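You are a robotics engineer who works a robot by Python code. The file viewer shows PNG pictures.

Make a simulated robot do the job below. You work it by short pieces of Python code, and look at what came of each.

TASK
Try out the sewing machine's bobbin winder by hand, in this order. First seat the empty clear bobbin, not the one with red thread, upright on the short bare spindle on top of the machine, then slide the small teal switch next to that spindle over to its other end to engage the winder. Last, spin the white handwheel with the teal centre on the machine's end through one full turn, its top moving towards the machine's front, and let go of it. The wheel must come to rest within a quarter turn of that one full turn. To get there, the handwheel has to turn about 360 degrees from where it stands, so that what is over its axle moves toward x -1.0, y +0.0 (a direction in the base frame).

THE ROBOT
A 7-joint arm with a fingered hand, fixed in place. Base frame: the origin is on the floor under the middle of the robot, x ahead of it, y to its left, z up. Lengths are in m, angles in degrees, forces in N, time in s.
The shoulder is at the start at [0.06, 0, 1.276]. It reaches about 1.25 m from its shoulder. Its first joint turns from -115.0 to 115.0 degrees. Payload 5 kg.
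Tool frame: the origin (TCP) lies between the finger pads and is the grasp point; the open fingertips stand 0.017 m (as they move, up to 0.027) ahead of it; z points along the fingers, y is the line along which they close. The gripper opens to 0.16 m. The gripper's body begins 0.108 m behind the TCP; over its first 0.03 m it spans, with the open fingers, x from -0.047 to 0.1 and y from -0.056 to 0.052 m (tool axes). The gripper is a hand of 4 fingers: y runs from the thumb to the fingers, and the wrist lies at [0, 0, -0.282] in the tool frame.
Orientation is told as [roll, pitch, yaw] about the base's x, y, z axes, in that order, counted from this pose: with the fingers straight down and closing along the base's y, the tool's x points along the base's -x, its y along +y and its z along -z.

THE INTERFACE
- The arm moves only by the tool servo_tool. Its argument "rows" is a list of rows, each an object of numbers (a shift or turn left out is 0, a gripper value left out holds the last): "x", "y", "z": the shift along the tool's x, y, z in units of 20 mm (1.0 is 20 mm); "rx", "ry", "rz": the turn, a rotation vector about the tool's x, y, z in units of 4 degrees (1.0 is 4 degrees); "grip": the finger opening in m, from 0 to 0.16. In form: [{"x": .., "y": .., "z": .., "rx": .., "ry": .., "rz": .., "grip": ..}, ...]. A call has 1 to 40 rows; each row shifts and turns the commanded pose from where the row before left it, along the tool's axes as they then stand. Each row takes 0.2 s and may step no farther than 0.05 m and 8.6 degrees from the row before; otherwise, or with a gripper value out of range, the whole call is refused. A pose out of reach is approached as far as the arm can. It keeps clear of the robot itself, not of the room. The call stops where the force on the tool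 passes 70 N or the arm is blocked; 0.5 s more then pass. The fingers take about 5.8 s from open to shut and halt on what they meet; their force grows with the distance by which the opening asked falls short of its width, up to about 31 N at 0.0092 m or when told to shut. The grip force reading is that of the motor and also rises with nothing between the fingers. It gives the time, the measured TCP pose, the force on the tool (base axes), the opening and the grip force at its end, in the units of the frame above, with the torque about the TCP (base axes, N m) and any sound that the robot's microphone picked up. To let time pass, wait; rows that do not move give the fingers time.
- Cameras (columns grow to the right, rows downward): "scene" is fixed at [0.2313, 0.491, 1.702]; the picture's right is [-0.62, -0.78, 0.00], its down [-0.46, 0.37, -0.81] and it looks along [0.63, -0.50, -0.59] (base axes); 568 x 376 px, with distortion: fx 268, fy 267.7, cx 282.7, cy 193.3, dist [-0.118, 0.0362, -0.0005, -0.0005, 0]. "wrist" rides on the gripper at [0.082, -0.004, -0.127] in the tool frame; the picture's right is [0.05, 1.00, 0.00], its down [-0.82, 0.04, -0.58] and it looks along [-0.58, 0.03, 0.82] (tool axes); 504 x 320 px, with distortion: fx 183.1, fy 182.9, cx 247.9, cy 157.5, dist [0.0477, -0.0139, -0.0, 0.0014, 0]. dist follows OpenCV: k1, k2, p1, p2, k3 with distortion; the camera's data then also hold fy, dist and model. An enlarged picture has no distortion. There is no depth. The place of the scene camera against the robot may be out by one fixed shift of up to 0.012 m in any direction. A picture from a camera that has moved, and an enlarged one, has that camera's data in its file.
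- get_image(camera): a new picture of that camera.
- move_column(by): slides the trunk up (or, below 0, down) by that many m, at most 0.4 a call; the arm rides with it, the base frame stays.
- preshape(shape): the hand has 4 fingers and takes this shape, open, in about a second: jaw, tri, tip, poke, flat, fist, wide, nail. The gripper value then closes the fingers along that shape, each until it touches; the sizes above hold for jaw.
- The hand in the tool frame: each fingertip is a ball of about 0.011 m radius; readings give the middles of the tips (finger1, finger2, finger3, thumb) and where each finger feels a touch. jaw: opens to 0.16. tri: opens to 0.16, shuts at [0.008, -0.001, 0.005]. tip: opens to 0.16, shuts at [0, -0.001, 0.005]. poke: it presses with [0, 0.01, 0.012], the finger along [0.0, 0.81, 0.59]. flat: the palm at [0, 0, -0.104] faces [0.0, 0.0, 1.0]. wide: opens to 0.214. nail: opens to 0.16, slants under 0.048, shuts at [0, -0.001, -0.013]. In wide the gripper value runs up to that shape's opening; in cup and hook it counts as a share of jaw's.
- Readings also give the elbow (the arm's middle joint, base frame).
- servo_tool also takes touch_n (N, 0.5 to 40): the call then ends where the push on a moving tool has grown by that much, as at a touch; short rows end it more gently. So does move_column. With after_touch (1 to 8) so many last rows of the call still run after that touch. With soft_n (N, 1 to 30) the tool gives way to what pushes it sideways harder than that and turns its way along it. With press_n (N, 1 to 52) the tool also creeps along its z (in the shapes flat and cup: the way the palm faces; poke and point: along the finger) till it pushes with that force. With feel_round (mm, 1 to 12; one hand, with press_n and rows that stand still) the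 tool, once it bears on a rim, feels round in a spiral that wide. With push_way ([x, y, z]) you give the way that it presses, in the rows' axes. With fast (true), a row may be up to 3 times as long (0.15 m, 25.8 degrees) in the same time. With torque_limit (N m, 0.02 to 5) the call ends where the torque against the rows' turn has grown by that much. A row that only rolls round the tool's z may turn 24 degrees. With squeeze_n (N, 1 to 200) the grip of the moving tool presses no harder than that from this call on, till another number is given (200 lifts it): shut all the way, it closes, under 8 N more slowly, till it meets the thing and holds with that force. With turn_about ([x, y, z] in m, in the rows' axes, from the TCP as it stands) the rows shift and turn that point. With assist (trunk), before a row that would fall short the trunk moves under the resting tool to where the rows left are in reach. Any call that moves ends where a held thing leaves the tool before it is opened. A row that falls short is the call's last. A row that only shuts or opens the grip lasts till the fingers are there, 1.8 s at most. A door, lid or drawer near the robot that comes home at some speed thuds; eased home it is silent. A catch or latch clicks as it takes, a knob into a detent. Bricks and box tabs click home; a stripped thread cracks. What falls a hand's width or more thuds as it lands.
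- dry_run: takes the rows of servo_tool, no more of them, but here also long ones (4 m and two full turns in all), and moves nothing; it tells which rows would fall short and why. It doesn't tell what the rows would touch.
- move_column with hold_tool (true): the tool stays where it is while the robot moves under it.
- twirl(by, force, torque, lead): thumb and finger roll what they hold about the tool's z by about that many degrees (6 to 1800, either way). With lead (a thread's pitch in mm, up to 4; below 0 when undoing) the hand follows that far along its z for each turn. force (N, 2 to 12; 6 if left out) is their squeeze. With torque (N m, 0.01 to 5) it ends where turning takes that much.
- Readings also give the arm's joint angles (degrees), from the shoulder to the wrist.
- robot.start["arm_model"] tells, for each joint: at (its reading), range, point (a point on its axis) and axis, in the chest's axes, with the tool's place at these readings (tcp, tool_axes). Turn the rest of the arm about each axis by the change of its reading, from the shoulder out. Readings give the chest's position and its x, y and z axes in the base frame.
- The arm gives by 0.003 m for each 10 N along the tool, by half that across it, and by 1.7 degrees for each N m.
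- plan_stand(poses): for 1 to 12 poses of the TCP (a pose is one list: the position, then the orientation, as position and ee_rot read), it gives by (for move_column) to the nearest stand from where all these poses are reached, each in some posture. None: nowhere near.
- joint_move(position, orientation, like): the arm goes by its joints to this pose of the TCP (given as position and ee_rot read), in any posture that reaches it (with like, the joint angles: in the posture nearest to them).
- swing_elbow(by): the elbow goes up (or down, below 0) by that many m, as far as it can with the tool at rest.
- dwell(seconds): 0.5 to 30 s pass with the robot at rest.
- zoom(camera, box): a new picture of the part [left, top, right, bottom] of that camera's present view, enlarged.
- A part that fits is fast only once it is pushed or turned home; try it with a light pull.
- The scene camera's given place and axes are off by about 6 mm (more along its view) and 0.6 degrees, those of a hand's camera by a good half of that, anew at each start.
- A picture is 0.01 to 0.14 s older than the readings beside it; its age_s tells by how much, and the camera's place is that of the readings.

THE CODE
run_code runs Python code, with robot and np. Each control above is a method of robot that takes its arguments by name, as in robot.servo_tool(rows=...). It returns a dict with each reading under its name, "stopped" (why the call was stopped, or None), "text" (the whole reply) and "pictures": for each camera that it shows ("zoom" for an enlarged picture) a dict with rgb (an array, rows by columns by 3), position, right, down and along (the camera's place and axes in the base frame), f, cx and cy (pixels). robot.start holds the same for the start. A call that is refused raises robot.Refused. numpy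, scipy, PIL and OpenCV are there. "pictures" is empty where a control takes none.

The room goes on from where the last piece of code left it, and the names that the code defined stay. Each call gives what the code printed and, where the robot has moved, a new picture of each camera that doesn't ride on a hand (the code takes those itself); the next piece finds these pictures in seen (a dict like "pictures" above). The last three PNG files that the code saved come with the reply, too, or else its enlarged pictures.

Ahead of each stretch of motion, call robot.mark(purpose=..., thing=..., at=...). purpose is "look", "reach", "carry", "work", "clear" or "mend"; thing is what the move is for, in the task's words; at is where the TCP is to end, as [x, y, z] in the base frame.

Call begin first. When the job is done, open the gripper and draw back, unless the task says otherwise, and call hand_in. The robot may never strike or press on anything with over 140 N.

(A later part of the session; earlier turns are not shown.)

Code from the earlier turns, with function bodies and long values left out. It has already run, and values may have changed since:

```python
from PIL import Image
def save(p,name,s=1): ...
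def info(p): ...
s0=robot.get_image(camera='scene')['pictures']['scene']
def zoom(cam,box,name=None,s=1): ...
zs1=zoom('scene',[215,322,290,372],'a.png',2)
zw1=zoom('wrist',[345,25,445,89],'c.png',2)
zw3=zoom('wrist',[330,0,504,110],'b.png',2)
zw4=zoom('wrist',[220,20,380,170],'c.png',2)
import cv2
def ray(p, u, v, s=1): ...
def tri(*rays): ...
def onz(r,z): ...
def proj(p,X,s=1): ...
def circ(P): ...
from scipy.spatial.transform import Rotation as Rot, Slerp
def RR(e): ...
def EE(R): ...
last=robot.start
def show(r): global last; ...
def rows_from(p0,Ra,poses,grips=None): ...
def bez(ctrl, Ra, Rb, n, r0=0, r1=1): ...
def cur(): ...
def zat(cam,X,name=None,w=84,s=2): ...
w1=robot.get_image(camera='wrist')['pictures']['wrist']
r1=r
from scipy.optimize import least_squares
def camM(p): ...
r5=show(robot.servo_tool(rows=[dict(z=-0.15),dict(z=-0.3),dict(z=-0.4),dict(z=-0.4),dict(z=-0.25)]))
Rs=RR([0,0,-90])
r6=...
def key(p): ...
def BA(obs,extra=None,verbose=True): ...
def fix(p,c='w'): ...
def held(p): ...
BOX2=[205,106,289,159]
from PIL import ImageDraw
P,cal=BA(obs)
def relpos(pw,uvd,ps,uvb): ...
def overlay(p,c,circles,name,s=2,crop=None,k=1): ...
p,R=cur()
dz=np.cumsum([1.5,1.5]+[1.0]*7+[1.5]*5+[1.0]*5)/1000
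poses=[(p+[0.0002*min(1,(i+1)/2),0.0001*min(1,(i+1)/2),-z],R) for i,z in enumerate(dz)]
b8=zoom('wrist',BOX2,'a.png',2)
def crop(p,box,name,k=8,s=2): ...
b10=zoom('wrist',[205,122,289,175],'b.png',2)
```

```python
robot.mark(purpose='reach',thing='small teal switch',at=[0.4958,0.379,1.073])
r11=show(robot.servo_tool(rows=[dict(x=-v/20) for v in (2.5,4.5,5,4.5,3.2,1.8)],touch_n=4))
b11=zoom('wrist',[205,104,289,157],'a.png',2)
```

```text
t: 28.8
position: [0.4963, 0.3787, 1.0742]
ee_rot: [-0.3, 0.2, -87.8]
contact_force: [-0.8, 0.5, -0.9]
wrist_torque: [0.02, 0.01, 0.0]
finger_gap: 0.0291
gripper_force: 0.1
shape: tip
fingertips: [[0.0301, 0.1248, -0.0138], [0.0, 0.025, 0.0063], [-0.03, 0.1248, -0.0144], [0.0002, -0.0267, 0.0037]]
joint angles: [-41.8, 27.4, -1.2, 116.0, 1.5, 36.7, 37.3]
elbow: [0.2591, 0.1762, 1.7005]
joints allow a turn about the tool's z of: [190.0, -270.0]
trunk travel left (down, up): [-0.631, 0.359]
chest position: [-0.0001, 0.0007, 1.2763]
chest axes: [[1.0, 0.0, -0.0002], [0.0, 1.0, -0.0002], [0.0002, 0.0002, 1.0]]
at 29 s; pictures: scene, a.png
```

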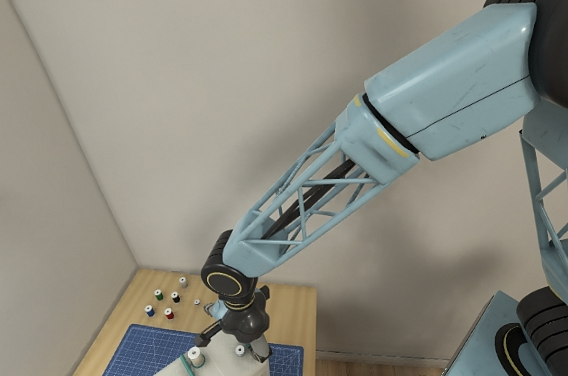

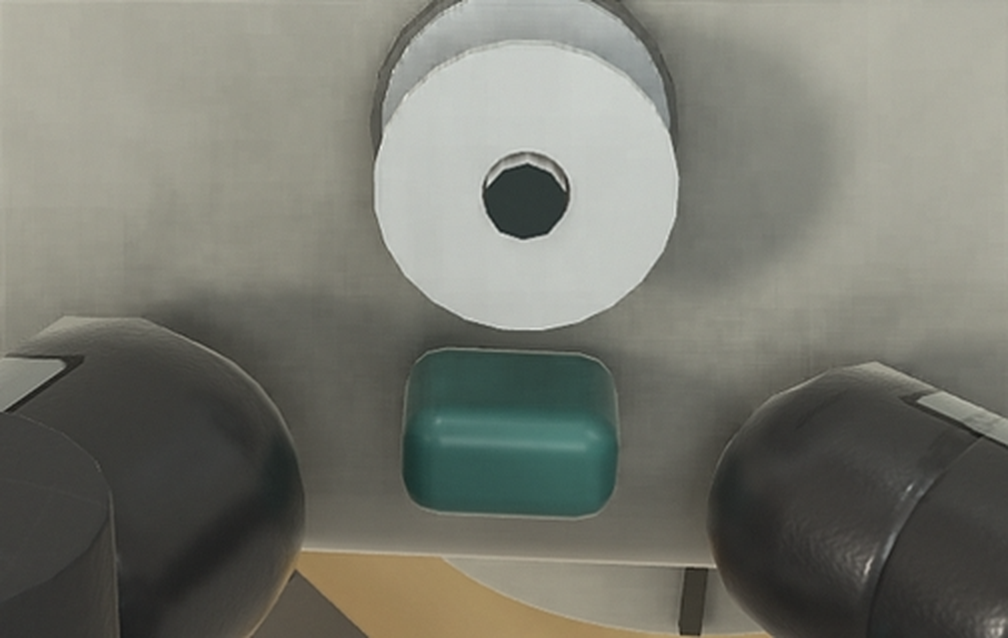

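```python
r12=show(robot.servo_tool(rows=[dict(z=0.04,grip=0.024),dict(grip=0.0)],squeeze_n=10))
BOX3=[205,104,289,157]
b12=zoom('wrist',BOX3,'a.png',2)
if 0.009<r12['finger_gap']<0.018:
    robot.mark(purpose='work',thing='small teal switch',at=[0.4958,0.385,1.073])
    r13=show(robot.servo_tool(rows=[dict(x=0.05)]*8,touch_n=5))
    b13=zoom('wrist',BOX3,'b.png',2)
```

```text
t: 30.9
position: [0.4965, 0.3788, 1.0742]
ee_rot: [-0.3, 0.2, -87.8]
contact_force: [1.5, 1.6, 0.8]
wrist_torque: [0.01, -0.02, 0.04]
finger_gap: 0.0125
gripper_force: 10.2
shape: tip
fingertips: [[0.0307, 0.1091, -0.0022], [-0.0004, 0.0147, 0.0066], [-0.0297, 0.111, -0.0046], [0.0001, -0.0179, 0.0034]]
touch: [-, [-0.0001, 0.0072, 0.0056], -, [0.0006, -0.0087, 0.0064]]
joint angles: [-41.8, 27.4, -1.2, 116.0, 1.5, 36.7, 37.3]
elbow: [0.2591, 0.1762, 1.7005]
joints allow a turn about the tool's z of: [190.0, -270.0]
trunk travel left (down, up): [-0.631, 0.359]
chest position: [-0.0001, 0.0008, 1.2763]
chest axes: [[1.0, 0.0, -0.0001], [0.0, 1.0, -0.0003], [0.0001, 0.0003, 1.0]]
t: 32.9
position: [0.4962, 0.3853, 1.0739]
ee_rot: [-0.2, 0.2, -87.9]
contact_force: [1.1, -3.6, 0.4]
wrist_torque: [-0.01, 0.0, 0.05]
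finger_gap: 0.0129
gripper_force: 9.1
shape: tip
fingertips: [[0.0302, 0.107, -0.0012], [-0.0004, 0.0147, 0.0066], [-0.0299, 0.0946, 0.0041], [0.0001, -0.0179, 0.0034]]
touch: [-, [0.0003, 0.0074, 0.006], -, [-0.0002, -0.0088, 0.0065]]
joint angles: [-42.4, 27.8, -1.2, 115.3, 1.4, 37.1, 38.0]
elbow: [0.264, 0.182, 1.6997]
joints allow a turn about the tool's z of: [190.0, -270.0]
trunk travel left (down, up): [-0.631, 0.359]
chest position: [-0.0002, 0.0004, 1.2763]
chest axes: [[1.0, -0.0001, -0.0001], [0.0001, 1.0, 0.0], [0.0001, 0.0, 1.0]]
heard: click
at 33 s; pictures: scene, a.png, b.png
```

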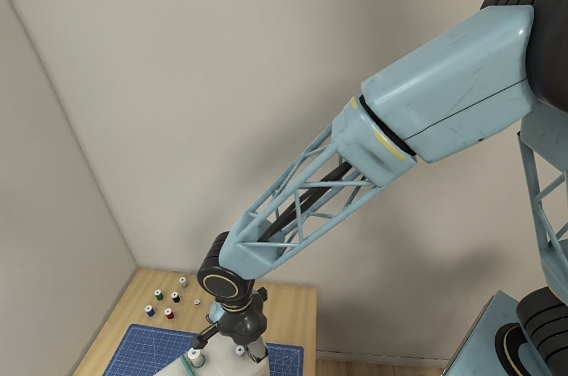

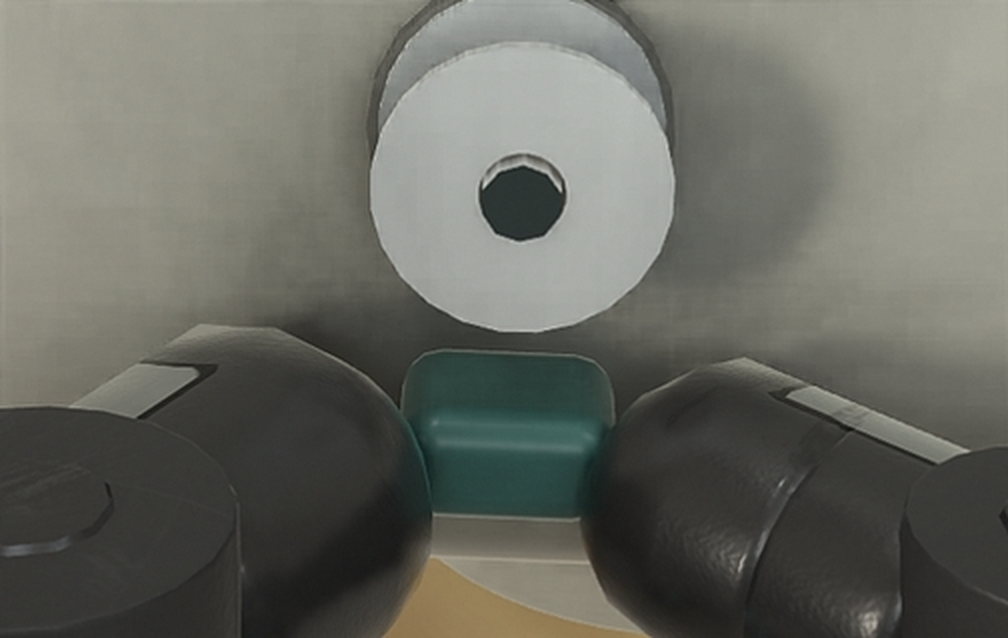

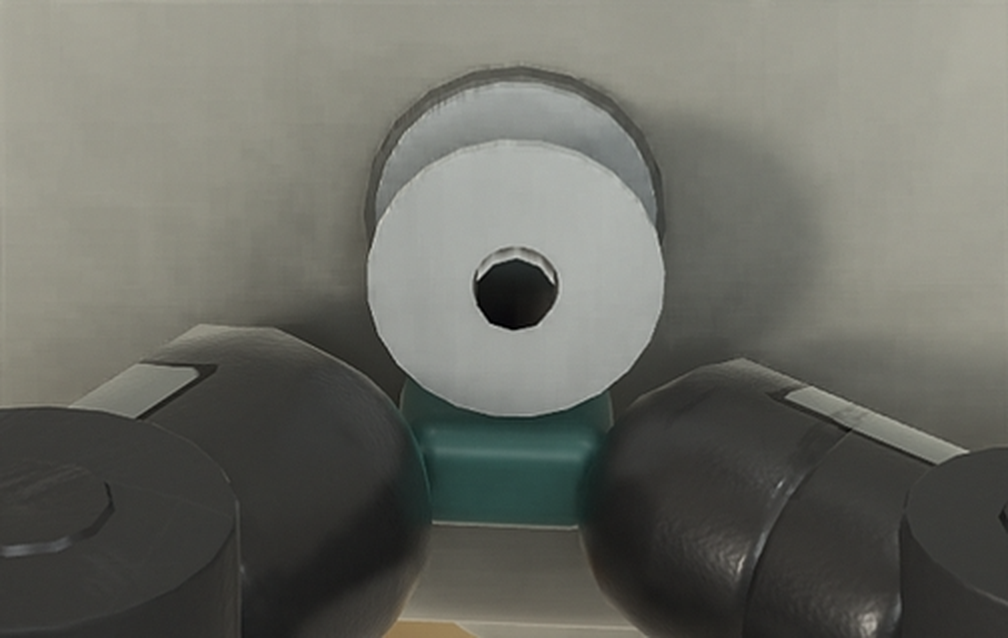

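```python
for pic,a,b in ((b12,(522,203),(505,517)),(b13,(515,294),(505,524))):
    q=fix(pic);A=onz(ray(q,*a,2),1.0664);Bq=onz(ray(q,*b,2),1.0655);print(A,Bq,np.linalg.norm((A-Bq)[:2]))
q=fix(b12);print('near base edge',onz(ray(q,510,351,2),1.0535))
```

```text
[0.4942 0.4009 1.0664] [0.4953 0.3757 1.0655] 0.025223996511258878
[0.4945 0.4011 1.0664] [0.4955 0.382  1.0655] 0.01912616009553408
near base edge [0.495  0.3831 1.0535]
at 33 s; pictures: none, as the robot has not moved
```

```python
# teal centre outline in zw1
rgb=zw1['rgb'].astype(float)
m=((rgb[...,1]-rgb[...,0])>12).astype(np.uint8);m[:,160:]=0;m[:,:75]=0;m[235:]=0;m[:120]=0
cn=max(cv2.findContours(m,cv2.RETR_EXTERNAL,cv2.CHAIN_APPROX_NONE)[0],key=len)[:,0]
print(cv2.fitEllipse(cn))
qw=fix(zw1);qs=fix(zs1,'s');q11=fix(b11)
print('edge yaw',[onz(ray(q11,u,v,2),1.047) for u,v in [(305,551),(710,567)]],[onz(ray(fix(b10),u,v,2),1.047) for u,v in [(133,531),(975,563)]])
print('mark outer',tri(ray(qs,660,176,2),ray(qw,306,385,2),ray(q11,690,635,2),ray(fix(b10),667,590,2)))
psi=np.radians(2.5);ax=np.array([-np.sin(psi),np.cos(psi),0]);ex=np.array([np.cos(psi),np.sin(psi),0]);ez=np.array([0,0,1.])
def onp(r,s):
    o,d=r;X=o+d*(s-o@ax)/(d@ax);return np.array([X@ex,X@ez])
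mo=P['mo'];print('mark',mo@ex,mo@ax,mo[2],P['mi']@ex,P['mi']@ax,P['mi'][2])
for s in np.arange(0.300,0.318,0.002):
    print(round(s,3),circ([onp(ray(qw,u,v),s) for u,v in cn[::6]])[:2])
w13=robot.get_image(camera='wrist')['pictures']['wrist'];save(w13,'a.png',2)
b13w=zoom('wrist',[215,135,299,188],'b.png',2)
crop(zw1,(130,180,450,530),'c.png',6)
```

```text
((108.75574493408203, 179.3240203857422), (42.405704498291016, 91.15648651123047), 19.090818405151367)
edge yaw [array([0.4796, 0.3591, 1.047 ]), array([0.5139, 0.3606, 1.047 ])] [array([0.4638, 0.3586, 1.047 ]), array([0.5405, 0.3616, 1.047 ])]
mark outer (array([0.5172, 0.3369, 1.0228]), [0.0007, 0.0006, 0.0001, 0.0006])
mark 0.5319626618655461 0.31443262687675155 1.0214708203662386 0.531653916462915 0.3274870287222607 1.023408347041347
0.3 (array([0.5294, 1.0045]), np.float64(0.01979))
0.302 (array([0.5299, 1.001 ]), np.float64(0.01993))
0.304 (array([0.5304, 0.9974]), np.float64(0.02006))
0.306 (array([0.5309, 0.9939]), np.float64(0.0202))
0.308 (array([0.5314, 0.9903]), np.float64(0.02033))
0.31 (array([0.5319, 0.9868]), np.float64(0.02047))
0.312 (array([0.5324, 0.9832]), np.float64(0.0206))
0.314 (array([0.5329, 0.9797]), np.float64(0.02074))
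0.316 (array([0.5334, 0.9761]), np.float64(0.02088))
0.318 (array([0.5339, 0.9726]), np.float64(0.02101))
at 33 s; pictures: a.png, b.png, c.png
```

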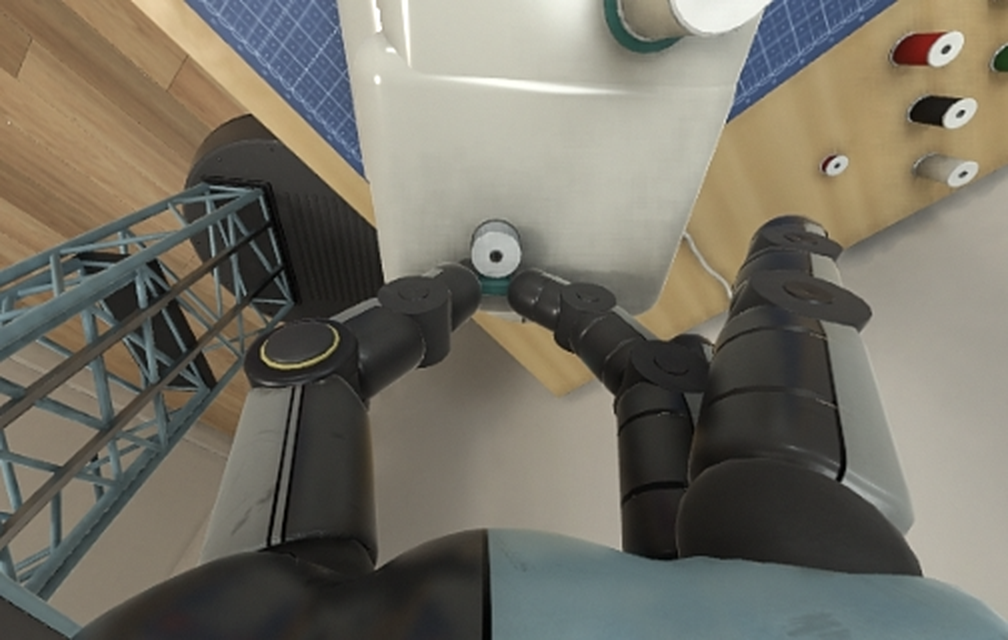

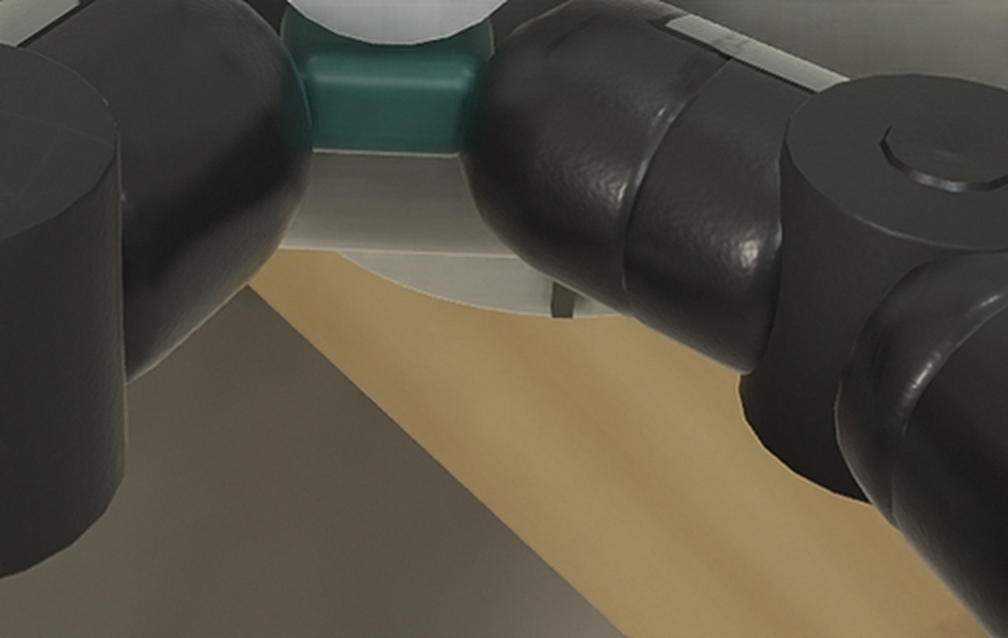

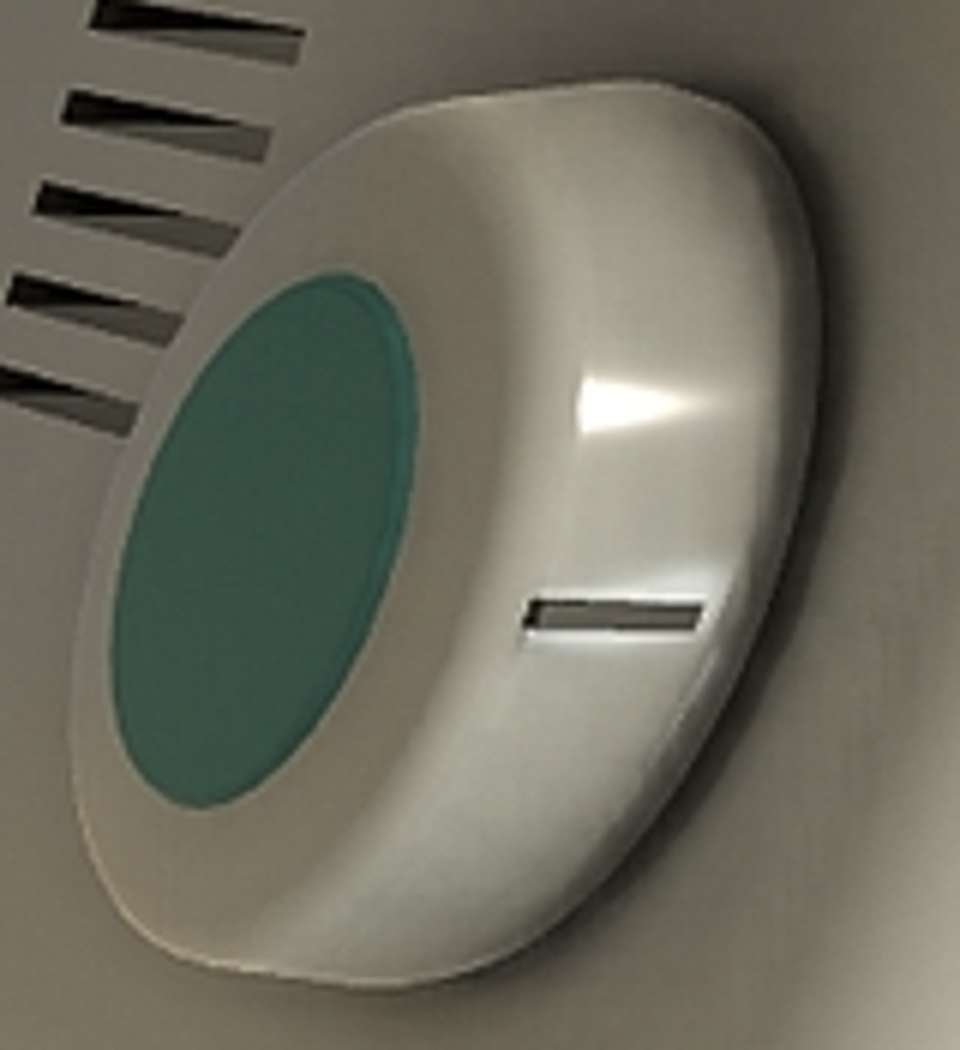

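```python
sil_w=[(130+u/3,180+v/3) for u,v in [(620,80),(750,125),(815,250),(825,380),(790,540),(720,700),(620,860),(500,960),(380,990),(230,972),(125,915),(75,780),(78,620),(125,450),(200,300),(300,175),(420,105),(520,90)]]
sil_s=[(523,139),(555,118),(585,101),(620,117),(676,175),(758,300),(778,365),(781,405),(772,428),(753,447)]
sil_11=[(445,558),(500,587),(560,610),(620,625),(680,633),(750,634)]
sil_10=[(495,546),(560,571),(620,584),(700,587),(770,578),(825,561)]
views=[(qw,sil_w),(qs,sil_s),(q11,sil_11),(fix(b10),sil_10)]
def projN(q,X,s=2):
    d=X-q['position'];c=np.c_[d@q['right'],d@q['down'],d@q['along']]
    return (np.c_[q['f']*c[:,0]/c[:,2]+q['cx'],q['f']*c[:,1]/c[:,2]+q['cy']]+0.5)*s-0.5
from scipy.spatial import ConvexHull
def wheelpts(x):
    cx,cz,s1,R1,s2,R2=x;t=np.linspace(0,2*np.pi,180,endpoint=False);out=[]
    for s_,R_,r_ in ((s1+0.004,R1-0.004,0.004),(s2-0.003,R2-0.003,0.003)):
        for ph in np.linspace(0,np.pi,9):
            rr=R_+r_*np.sin(ph);out.append(np.outer(cx+rr*np.cos(t),ex)+np.outer(cz+rr*np.sin(t),ez)+(s_+r_*np.cos(ph))*ax)
    return np.vstack(out)
def fw(x):
    X=wheelpts(x);res=[]
    for q,pts in views:
        E=ConvexHull(projN(q,X)).equations;sc=((X.mean(0)-q['position'])@q['along'])/(2*q['f'])
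        res+=list((np.array(pts)@E[:,:2].T+E[:,2]).max(1)*sc*1000)
    return np.array(res)
s=least_squares(fw,[0.532,0.987,0.310,0.034,0.333,0.036],x_scale=0.001,diff_step=1e-5);print(s.x.round(4),s.fun.round(1))
WX=s.x
am=robot.start['arm_model'];AT=np.array(am['at']);AP=np.array(am['point']);AA=np.array(am['axis']);AA/=np.linalg.norm(AA,axis=1)[:,None];RG=np.array(am['range'])
def FK(q,cz=1.2763):
    R=np.eye(3);t=np.array([-0.0002,0.0006,cz]);pts=[]
    for i in range(7):
        pts.append(R@AP[i]+t)
        Ri=Rot.from_rotvec(AA[i]*np.radians(q[i]-AT[i])).as_matrix();t=t+R@(AP[i]-Ri@AP[i]);R=R@Ri
    return R@np.array(am['tcp'])+t,R@np.array(am['tool_axes']).T,np.array(pts)
p_,R_,pts=FK(last['joint angles']);print(p_,EE(R_),pts[3],last['position'],last['elbow'])
print('table corner',tri(ray(fix(s0,'s'),633,574,2),ray(fix(zw4),221,267,2),ray(fix(w13),563,397,2)))
print('far corner',onz(ray(fix(s0,'s'),279,538,2),0.75),onz(ray(fix(w1),577,492,2),0.75),onz(ray(fix(w1),0,101,2),0.75))
print('socket',tri(ray(fix(s0,'s'),500,507,2),ray(fix(w1),0,350,2)),tri(ray(fix(s0,'s'),457,505,2),ray(fix(w1),147,465,2)))
print('skirting',onz(ray(fix(s0,'s'),640,720,2),0),onz(ray(fix(s0,'s'),880,738,2),0),onz(ray(fix(zw4),235,150,2),0))
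print('table front edge',onz(ray(fix(zw4),480,5,2),0.75))
```

```text
[0.5317 0.9882 0.3113 0.0336 0.3341 0.0349] [-0.1 -0.7  0.1  0.6  0.2 -0.4 -0.   0.1  0.7  0.4  0.   0.1  0.2 -0.1
 -0.4 -0.5 -0.5 -0.2 -0.5 -0.7 -0.3 -0.3  0.1  0.7 -0.3  0.1  0.9  0.7
 -0.1 -0.4 -0.4 -0.2 -0.1  0.1  0.3  0.4  0.5  0.3  0.1 -0. ]
[0.49476511 0.3860063  1.07368193] [ -0.3229339    0.10975677 -87.79072391] [0.2604929  0.18245495 1.6978786 ] [0.4962, 0.3853, 1.0739] [0.264, 0.182, 1.6997]
table corner (array([ 0.647 , -0.019 ,  0.7488]), [0.0033, 0.003, 0.0052])
far corner [1.1908 0.5341 0.75  ] [1.1889 0.5287 0.75  ] [0.7552 0.0909 0.75  ]
socket (array([0.8612, 0.1437, 0.8714]), [0.0087, 0.0087]) (array([0.9048, 0.2173, 0.8998]), [0.0015, 0.0015])
skirting [ 0.5832 -0.0801  0.    ] [ 0.0789 -0.5832  0.    ] [ 0.6365 -0.0403  0.    ]
table front edge [0.4364 0.1844 0.75  ]
at 33 s; pictures: none, as the robot has not moved
```

```python
def WP(s,cx=None,cz=None): return ex*(WX[0] if cx is None else cx)+ez*(WX[1] if cz is None else cz)+ax*s
Rw0=np.c_[ez,np.cross(ax,ez),ax]  # camera on top
def RW(a): return Rw0@Rot.from_euler('z',a,degrees=True).as_matrix()
def IK(p,R,q0,q3=None,cz=1.2763):
    def f(q):
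        pp,Rr,_=FK(q,cz);return np.r_[(pp-p)*1000,Rot.from_matrix(R.T@Rr).as_rotvec(degrees=True)*3,(q[2]-q3) if q3 is not None else 0,(q-q0)*1e-4]
    return least_squares(f,np.array(q0,float)).x
def wall(X): X=np.array(X);return (0.665-(X[...,0]-X[...,1]))/np.sqrt(2)
qn=np.array(last['joint angles'])
for cz in (1.2763,1.05):
  for q3 in (-20,-10,0,10,20):
    q=IK(WP(0.314),RW(0),[0,70,q3,110,-90,90,0],q3,cz);_,_,pts=FK(q,cz);print(cz,q.round(1),pts[3].round(3),wall(pts[3]).round(3),wall(pts[5]).round(3))
    q=IK(WP(0.314),RW(0),[0,70,q3,110,90,90,0],q3,cz);print('     ',q.round(1))
p,R=cur()
d=robot.dry_run(rows=rows_from(p,R,[(p+[0,0,0.03],R),(WP(0.26),RW(0)),(WP(0.314),RW(0))]));print(d)
```

```text
1.2763 [-167.1  182.1  -20.   120.2  -91.9   85.7   32.3] [0.12  0.002 0.779] 0.386 0.135
      [-26.2  67.9 -20.  120.2 104.5 109.6 -91.7]
1.2763 [ -16.5   65.4  -10.   120.2 -261.    99.8  -93.8] [0.514 0.127 1.445] 0.196 0.135
      [-16.5  65.4 -10.  120.2  99.   99.8 -93.8]
1.2763 [ -6.7  64.7   0.  120.2  94.2  90.4 -94.9] [0.526 0.055 1.451] 0.137 0.135
      [ -6.7  64.7   0.  120.2  94.2  90.4 -94.9]
1.2763 [  3.1  65.4  10.  120.2  89.4  80.8 -95.2] [ 0.531 -0.018  1.445] 0.082 0.135
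      [  3.1  65.4  10.  120.2  89.4  80.8 -95.2]
1.2763 [ 12.9  67.9  20.  120.2  84.3  70.9 -94.6] [ 0.529 -0.092  1.427] 0.032 0.135
      [ 12.9  67.9  20.  120.2  84.3  70.9 -94.6]
1.05 [ -24.3   38.   -20.   131.1 -261.6  100.5  -76. ] [0.375 0.127 1.419] 0.295 0.135
      [-24.3  38.  -20.  131.1  98.4 100.5 -76. ]
1.05 [-15.5  36.6 -10.  131.1 -83.8 265.3 103.3] [0.381 0.082 1.426] 0.259 0.135
      [-15.5  36.6 -10.  131.1  96.2  94.7 -76.7]
1.05 [ -6.7  36.1   0.  131.1  94.1  89.1 -77.2] [0.387 0.039 1.428] 0.224 0.135
      [ -6.7  36.1   0.  131.1  94.1  89.1 -77.2]
1.05 [  2.2  36.6  10.  131.1  92.   83.5 -77.5] [ 0.391 -0.005  1.426] 0.19 0.135
      [  2.2  36.6  10.  131.1  92.   83.5 -77.5]
1.05 [ 10.9  38.   20.  131.1  89.8  77.6 -77.6] [ 0.396 -0.049  1.419] 0.155 0.135
      [ 10.9  38.   20.  131.1  89.8  77.6 -77.6]
{'stopped': None, 'text': 'every row is in reach\nfingertips at the last pose, as now bent (base frame): [[0.624, 0.342, 1.018], [0.532, 0.345, 0.988], [0.612, 0.347, 0.958], [0.499, 0.34, 0.988]]', 'every row is in reach': '', 'fingertips at the last pose, as now bent (base frame)': [[0.624, 0.342, 1.018], [0.532, 0.345, 0.988], [0.612, 0.347, 0.958], [0.499, 0.34, 0.988]], 'pictures': {}}
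at 33 s; pictures: scene
```

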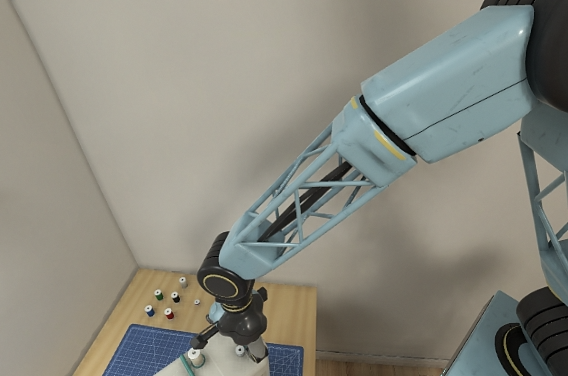

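```python
def JAC(q,cz):
    p0,Ra,_=FK(q,cz);J=[]
    for i in range(7):
        d=np.array(q,float);d[i]+=1e-3;p1,Rb,_=FK(d,cz);J.append(np.r_[p1-p0,Rot.from_matrix(Rb@Ra.T).as_rotvec()]/1e-3)
    return np.array(J).T
def follow(q,poses,cz=1.2763):
    q=np.array(q,float);out=[]
    for p,R in poses:
        for _ in range(3):
            p0,Ra,_=FK(q,cz);q=q+np.linalg.pinv(JAC(q,cz))@np.r_[p-p0,Rot.from_matrix(R@Ra.T).as_rotvec()]
        out.append(q.copy())
    return np.array(out)
p=np.array(robot.start['position'])
print(follow(robot.start['joint angles'],bez([p,[0.62,0.30,1.32],[0.797,0.398,1.15],[0.797,0.398,0.89]],RR([0,0,0]),RR([0,0,0]),44))[-1].round(1),r1['joint angles'])
p=np.array(r5['position'])
print(follow(r5['joint angles'],bez([p,[0.796,0.399,1.20],[0.56,0.402,1.25],[0.500,0.402,1.145]],RR([0,0,0]),Rs,48,0.1,0.85))[-1].round(1),r6['joint angles'])
for cz in (1.2763,1.10):
  for q3 in (-12,-6,0):
    q=IK(WP(0.314),RW(0),[0,60,q3,120,90,90,-90],q3,cz);a0=160-q[6];q[6]=160
    Q=follow(q,[(WP(0.314),RW(a0-a)) for a in range(5,305,5)],cz)
    print(cz,q3,Q[[19,39,59]].round(0).tolist(),wall(FK(Q[-1],cz)[2][3]).round(3))
# size of wrist drum from the start picture
_,_,pts=FK(AT);qq=fix(s0,'s')
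im=Image.fromarray(s0['rgb']).resize((568*5,376*5),Image.LANCZOS);dr=ImageDraw.Draw(im)
for sg in (1,-1):
  for t in np.linspace(0,2*np.pi,40):
    X=pts[5]+sg*0.05*AA[5]+0.05*(np.cos(t)*np.cross(AA[5],ez)+np.sin(t)*ez);u,v=proj(qq,X,5);dr.ellipse([u-2,v-2,u+2,v+2],fill='red' if sg>0 else 'blue')
im.crop((1450,0,2350,1000)).save('a.png')
```

```text
[-20.7  65.4  14.2  68.1 -17.3  48.5 -51.7] [-20.8, 65.3, 14.1, 68.4, -17.3, 48.3, -51.6]
[-44.9  23.2  -3.1 111.2   1.7  45.6  40.9] [-44.2, 23.4, -2.2, 110.6, 1.0, 46.4, 41.2]
1.2763 -12 [[-24.0, 67.0, -18.0, 120.0, 103.0, 108.0, 61.0], [-33.0, 71.0, -27.0, 120.0, 109.0, 116.0, -36.0], [-44.0, 78.0, -39.0, 120.0, 120.0, 129.0, -129.0]] 0.396
1.2763 -6 [[-17.0, 65.0, -10.0, 120.0, 99.0, 100.0, 61.0], [-22.0, 67.0, -16.0, 120.0, 102.0, 106.0, -38.0], [-30.0, 69.0, -24.0, 120.0, 107.0, 113.0, -136.0]] 0.285
1.2763 0 [[-9.0, 65.0, -3.0, 120.0, 95.0, 93.0, 60.0], [-12.0, 65.0, -6.0, 120.0, 97.0, 96.0, -39.0], [-16.0, 65.0, -10.0, 120.0, 99.0, 100.0, -139.0]] 0.196
1.1 -12 [[-21.0, 44.0, -16.0, 130.0, 98.0, 100.0, 60.0], [-25.0, 45.0, -20.0, 130.0, 100.0, 103.0, -39.0], [-30.0, 46.0, -26.0, 130.0, 101.0, 107.0, -138.0]] 0.308
1.1 -6 [[-15.0, 43.0, -9.0, 130.0, 96.0, 95.0, 60.0], [-18.0, 43.0, -12.0, 130.0, 97.0, 98.0, -40.0], [-21.0, 44.0, -16.0, 130.0, 98.0, 100.0, -139.0]] 0.266
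1.1 0 [[-9.0, 43.0, -2.0, 130.0, 95.0, 91.0, 60.0], [-11.0, 43.0, -5.0, 130.0, 95.0, 92.0, -40.0], [-13.0, 43.0, -7.0, 130.0, 96.0, 94.0, -140.0]] 0.229
at 33 s; pictures: a.png
```

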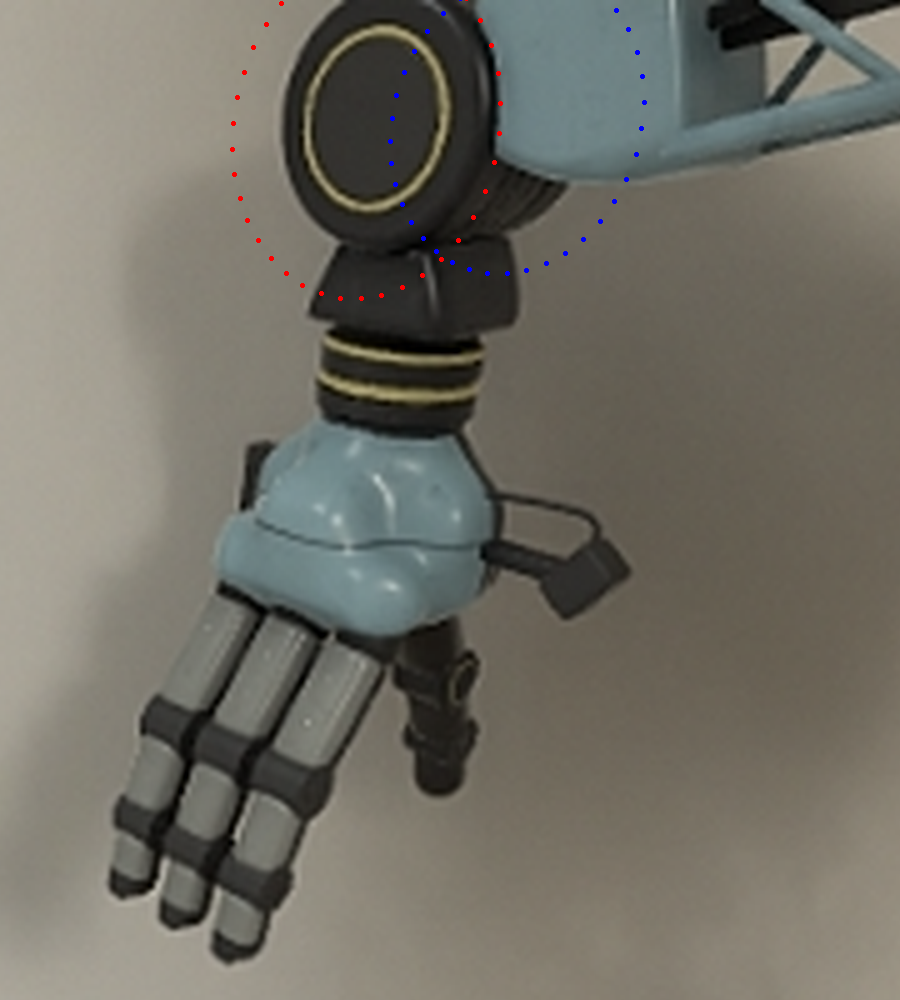

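```python
HAND=[([0,0.056,0.006],0.015),([0,-0.058,0.004],0.016),([0.03,0.124,-0.014],0.016),([-0.03,0.124,-0.014],0.016),([0.03,0.11,-0.002],0.016),([-0.03,0.10,0.002],0.016),
      ([0.03,0.085,-0.06],0.022),([-0.03,0.085,-0.06],0.022),([0,0.075,-0.03],0.022),([0,-0.08,-0.04],0.025),([0,-0.06,-0.09],0.025),([0.09,-0.004,-0.138],0.03),([0,0,-0.14],0.07),([0,0,-0.21],0.04),([0,0,-0.282],0.058)]
def dbox(X,lo,hi): return np.linalg.norm(np.maximum(np.maximum(np.array(lo)-X,X-np.array(hi)),0))
def clear(p,R):
    o={}
    for h,rad in HAND:
        X=p+R@np.array(h);M=np.array([X@ex,X@ax,X[2]])
        dd=dict(body=dbox(M,[0.445,0.336,0.75],[0.60,0.8,1.054]),spool=dbox(X,[0.518,0.47,1.0],[0.554,0.506,1.105]),bob=dbox(X,[0.483,0.378,1.0],[0.507,0.413,1.068]),
                wheel=np.hypot(max(np.hypot(M[0]-WX[0],M[2]-WX[1])-0.035,0),max(0.309-M[1],M[1]-0.336,0)),wall=wall(X),table=X[2]-0.75)
        for k,v in dd.items(): o[k]=min(o.get(k,9),round(float(v-rad),3))
    return o
def minclear(poses):
    L=[clear(*x) for x in poses];return {k:min(l[k] for l in L) for k in L[0]}
p,R=cur();pl=p+[0,-0.004,0.035]
ql=follow(last['joint angles'],[(pl,R)])[-1]
A0=262;SP=0.277
def transit(lead,n=39):
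    v=np.minimum(np.minimum(np.arange(1,n+1),np.arange(n,0,-1)),3.0);S=np.cumsum(v)/v.sum()
    t=np.linspace(0,1,500);tilt=np.clip((t-lead)/(1-lead),0,1) if lead>=0 else np.clip(t/(1+lead),0,1)
    tilt=tilt*0.6+0.4*(3*tilt**2-2*tilt**3)
    L=np.r_[0,np.cumsum(np.hypot(np.diff(t)*A0,np.diff(tilt)*90))];L/=L[-1]
    w=Rot.from_matrix(R.T@Rw0).as_rotvec();ctrl=np.array([pl,pl+[0,-0.02,0.075],WP(SP-0.035)+[-0.015,0,0.13],WP(SP)]);out=[]
    for a in S:
        u=np.interp(a,L,t);b=np.interp(a,L,tilt)
        out.append(((1-u)**3*ctrl[0]+3*u*(1-u)**2*ctrl[1]+3*u*u*(1-u)*ctrl[2]+u**3*ctrl[3],R@Rot.from_rotvec(w*b).as_matrix()@Rot.from_euler('z',A0*u,degrees=True).as_matrix()))
    return out
for lead in (-0.3,-0.15,0,0.15,0.3):
    ps=transit(lead);Q=follow(ql,ps);rw=rows_from(pl,R,ps)
    print(lead,Q[-1].round(0),'max q',Q.max(0).round(0),'min q3',Q[:,2].min().round(0),'elbow wall',min(wall(FK(q)[2][3]) for q in Q).round(3),minclear(ps),max(4*np.linalg.norm([r['rx'],r['ry'],r['rz']]) for r in rw).round(1))
qe=IK(WP(SP),RW(0),[0,60,-5,120,90,90,-90],-5);qe[6]+=A0
Q=np.linspace(ql,qe,40);print('joint',qe.round(1),minclear([FK(q)[:2] for q in Q]),min(wall(FK(q)[2][3]) for q in Q).round(3))
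```

```text
-0.3 [  4.  65.   6. 120.  87.  84. 167.] max q [  6.  65.   9. 134.  89.  84. 167.] min q3 -2.0 elbow wall 0.076 {'body': 0.036, 'spool': 0.064, 'bob': 0.043, 'wheel': 0.017, 'wall': 0.047, 'table': 0.134} 7.7
-0.15 [  2.  65.   5. 120.  88.  86. 167.] max q [  3.  65.   5. 133.  89.  86. 167.] min q3 -3.0 elbow wall 0.086 {'body': 0.036, 'spool': 0.064, 'bob': 0.043, 'wheel': 0.017, 'wall': 0.047, 'table': 0.134} 7.6
0 [  1.  65.   3. 120.  88.  87. 167.] max q [  1.  65.   3. 133.  89.  87. 167.] min q3 -5.0 elbow wall 0.092 {'body': 0.036, 'spool': 0.064, 'bob': 0.043, 'wheel': 0.018, 'wall': 0.048, 'table': 0.134} 7.5
0.15 [ -2.  65.   0. 120.  90.  90. 167.] max q [ -2.  65.   0. 133.  91.  90. 167.] min q3 -13.0 elbow wall 0.109 {'body': 0.036, 'spool': 0.064, 'bob': 0.043, 'wheel': 0.018, 'wall': 0.048, 'table': 0.134} 7.6
0.3 [ -4.  65.  -2. 120.  91.  92. 167.] max q [ -4.  65.  -2. 133.  92.  92. 167.] min q3 -21.0 elbow wall 0.12 {'body': 0.036, 'spool': 0.064, 'bob': 0.043, 'wheel': 0.018, 'wall': 0.048, 'table': 0.134} 7.7
joint [ -7.1  64.9  -5.  120.4  92.   94.7 167. ] {'body': -0.025, 'spool': 0.057, 'bob': -0.01, 'wheel': -0.025, 'wall': 0.049, 'table': 0.134} 0.136
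at 33 s; pictures: none, as the robot has not moved
```

```python
robot.mark(purpose='clear',thing='small teal switch',at=[0.496,0.381,1.109])
rows=[dict(x=-0.06,grip=0.09),dict(z=-0.03),dict(z=-0.1),dict(z=-0.25),dict(x=-0.03,z=-0.4),dict(x=-0.04,z=-0.42),dict(x=-0.04,z=-0.35),dict(x=-0.03,z=-0.2)]
r14=show(robot.servo_tool(rows=rows))
b14=zat('wrist',[0.497,0.39,1.06],'a.png')
b14w=zat('wrist',[0.517,0.345,1.02],'b.png')
s14=zoom('scene',[215,322,290,372],'c.png',2)
p,R=cur();pl=p;ql=np.array(last['joint angles']);A0=260
for lead in (0.35,0.42,0.5):
    ps=transit(lead,38);Q=follow(ql,ps);rw=rows_from(pl,R,ps)
    print(lead,Q[-1].round(0),'max q',Q.max(0).round(0),'min q3',Q[:,2].min().round(0),'elbow wall',min(wall(FK(q)[2][3]) for q in Q).round(3),minclear(ps),max(4*np.linalg.norm([r['rx'],r['ry'],r['rz']]) for r in rw).round(1))
```

```text
t: 34.9
position: [0.4948, 0.3832, 1.1099]
ee_rot: [-0.3, 0.2, -87.8]
contact_force: [-0.7, 0.1, 0.0]
wrist_torque: [-0.02, -0.01, 0.01]
finger_gap: 0.0883
gripper_force: 0.0
shape: tip
fingertips: [[0.0302, 0.1213, -0.0113], [0.0, 0.0548, 0.0064], [-0.0301, 0.1242, -0.0154], [0.0001, -0.0555, 0.0041]]
joint angles: [-42.2, 24.5, -1.2, 114.8, 1.3, 40.7, 37.8]
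elbow: [0.2446, 0.1641, 1.7108]
joints allow a turn about the tool's z of: [190.0, -270.0]
trunk travel left (down, up): [-0.631, 0.359]
chest position: [-0.0003, 0.0007, 1.2763]
chest axes: [[1.0, 0.0, 0.0], [0.0, 1.0, -0.0002], [0.0, 0.0002, 1.0]]
0.35 [ -5.  65.  -2. 120.  91.  92. 165.] max q [ -5.  65.  -2. 133.  92.  92. 165.] min q3 -23.0 elbow wall 0.122 {'body': 0.037, 'spool': 0.062, 'bob': 0.043, 'wheel': 0.018, 'wall': 0.048, 'table': 0.134} 7.9
0.42 [ -5.  65.  -3. 120.  91.  93. 165.] max q [ -5.  65.  -2. 133.  92.  93. 165.] min q3 -27.0 elbow wall 0.126 {'body': 0.037, 'spool': 0.062, 'bob': 0.043, 'wheel': 0.018, 'wall': 0.049, 'table': 0.134} 7.9
0.5 [ -6.  65.  -4. 120.  91.  93. 165.] max q [ -6.  65.  -2. 132.  93.  93. 165.] min q3 -31.0 elbow wall 0.129 {'body': 0.035, 'spool': 0.062, 'bob': 0.043, 'wheel': 0.018, 'wall': 0.049, 'table': 0.134} 8.0
at 35 s; pictures: scene, a.png, b.png, c.png
```

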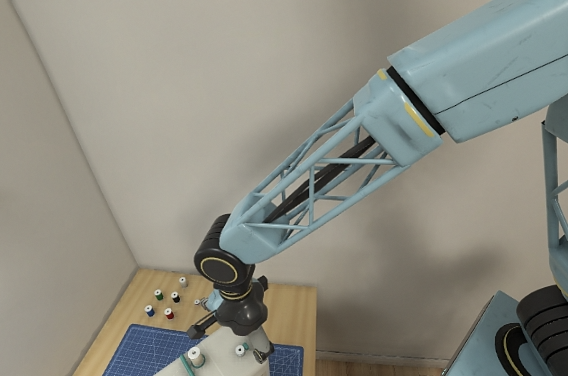

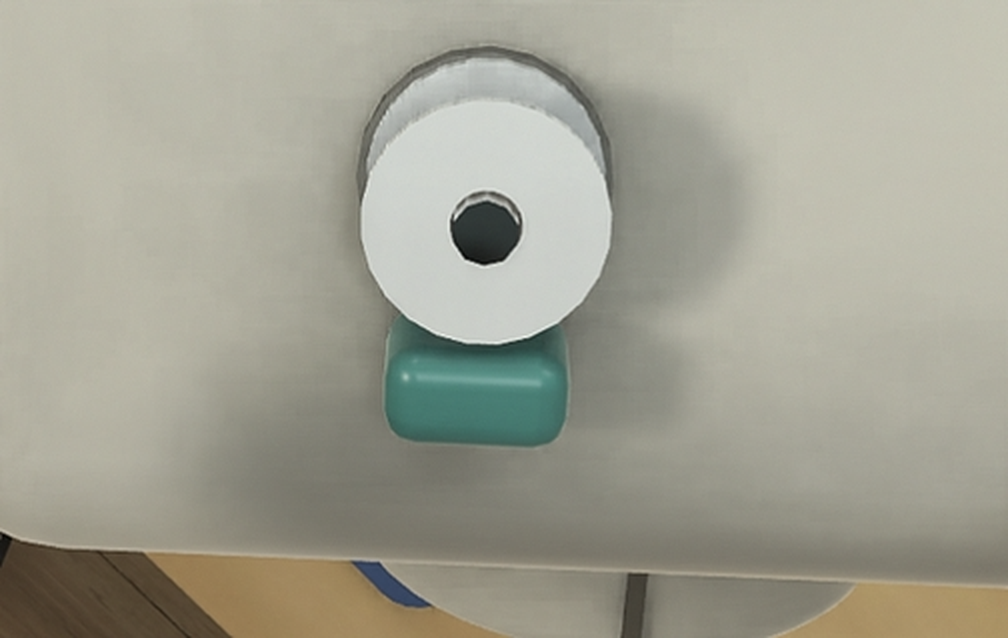

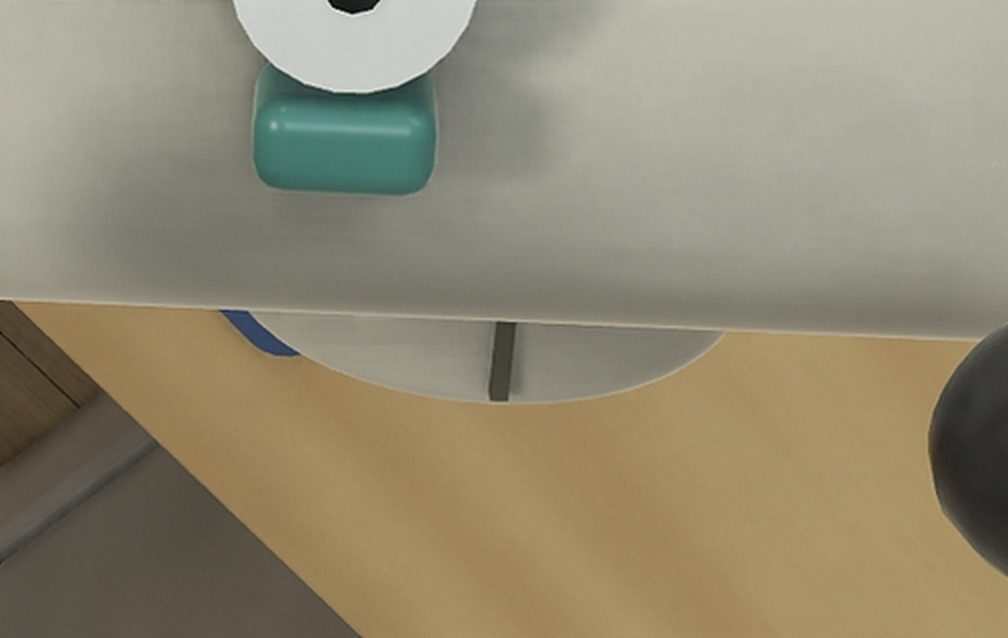

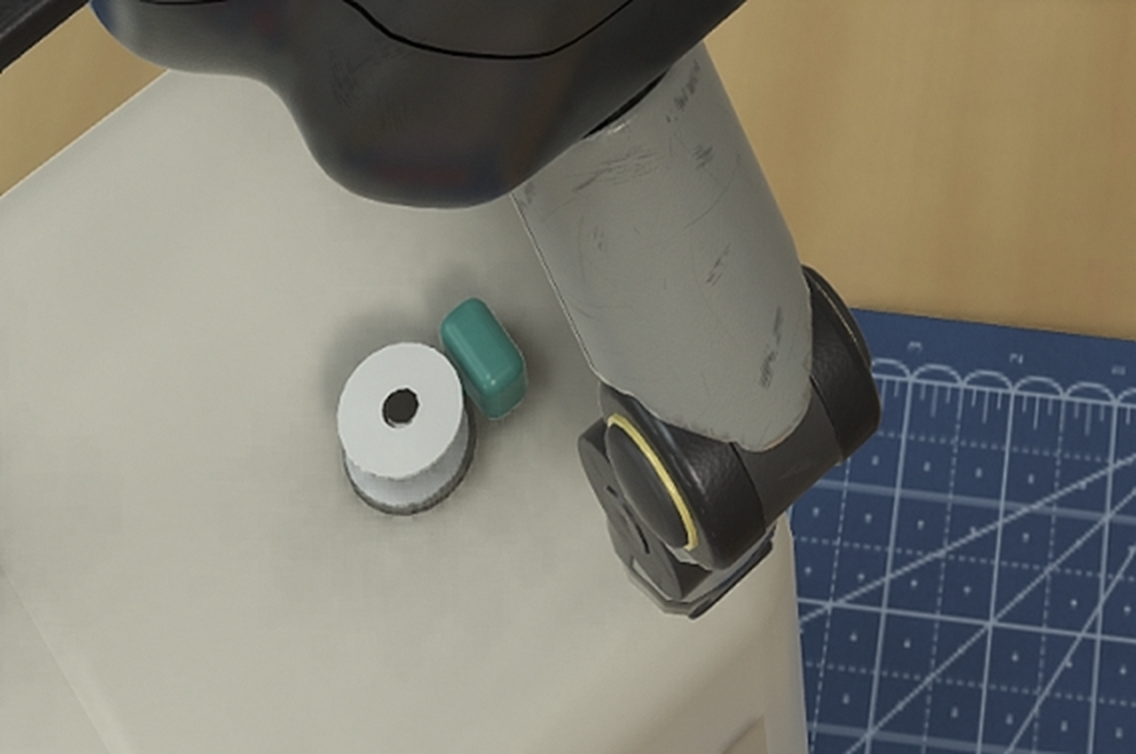

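```python
SP=0.287
ps=transit(0.35,37);Q=follow(ql,ps);rows=rows_from(pl,R,ps)
E=np.array([FK(q)[2][3] for q in Q])
mr=max(4*np.linalg.norm([r['rx'],r['ry'],r['rz']]) for r in rows)
print(Q[-1].round(0),minclear(ps),mr,'elbow wall',wall(E).min(),'elbow-camera',np.linalg.norm(E-s0['position'],axis=1).min())
d=robot.dry_run(rows=rows);print(d['text'])
if 'every row is in reach' in d['text'] and mr<8.55 and np.linalg.norm(E-s0['position'],axis=1).min()>0.17:
    robot.mark(purpose='reach',thing='white handwheel',at=WP(0.313).round(3).tolist())
    r15=show(robot.servo_tool(rows=rows))
    w15=robot.get_image(camera='wrist')['pictures']['wrist'];save(w15,'a.png',2)
    b15=zat('wrist',WP(0.312),'b.png',w=150)
    s15=zoom('scene',[215,322,290,372],'c.png',2)
```

```text
[ -5.  65.  -2. 120.  92.  92. 165.] {'body': 0.028, 'spool': 0.06, 'bob': 0.043, 'wheel': 0.01, 'wall': 0.056, 'table': 0.134} 8.085868585672051 elbow wall 0.12583847267054651 elbow-camera 0.31829717025783894
every row is in reach
fingertips at the last pose, as now bent (base frame): [[0.47, 0.295, 1.101], [0.51, 0.316, 1.04], [0.528, 0.295, 1.114], [0.53, 0.314, 0.931]]
t: 42.8
position: [0.5201, 0.3092, 0.9875]
ee_rot: [90.1, -10.3, 2.7]
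contact_force: [-0.1, -0.2, 0.2]
wrist_torque: [0.0, -0.01, -0.02]
finger_gap: 0.0898
gripper_force: 0.0
shape: tip
fingertips: [[0.0302, 0.1221, -0.0131], [-0.0003, 0.0549, 0.0069], [-0.0301, 0.1242, -0.0154], [0.0004, -0.0571, 0.0042]]
joint angles: [-5.0, 64.9, -1.7, 120.0, 91.4, 91.8, 164.9]
elbow: [0.5287, 0.0368, 1.4507]
joints allow a turn about the tool's z of: [0.0, -340.0]
trunk travel left (down, up): [-0.631, 0.359]
chest position: [-0.0003, 0.0006, 1.276]
chest axes: [[1.0, 0.0, 0.0], [0.0, 1.0, -0.0001], [0.0, 0.0001, 1.0]]
at 43 s; pictures: scene, a.png, b.png, c.png
```

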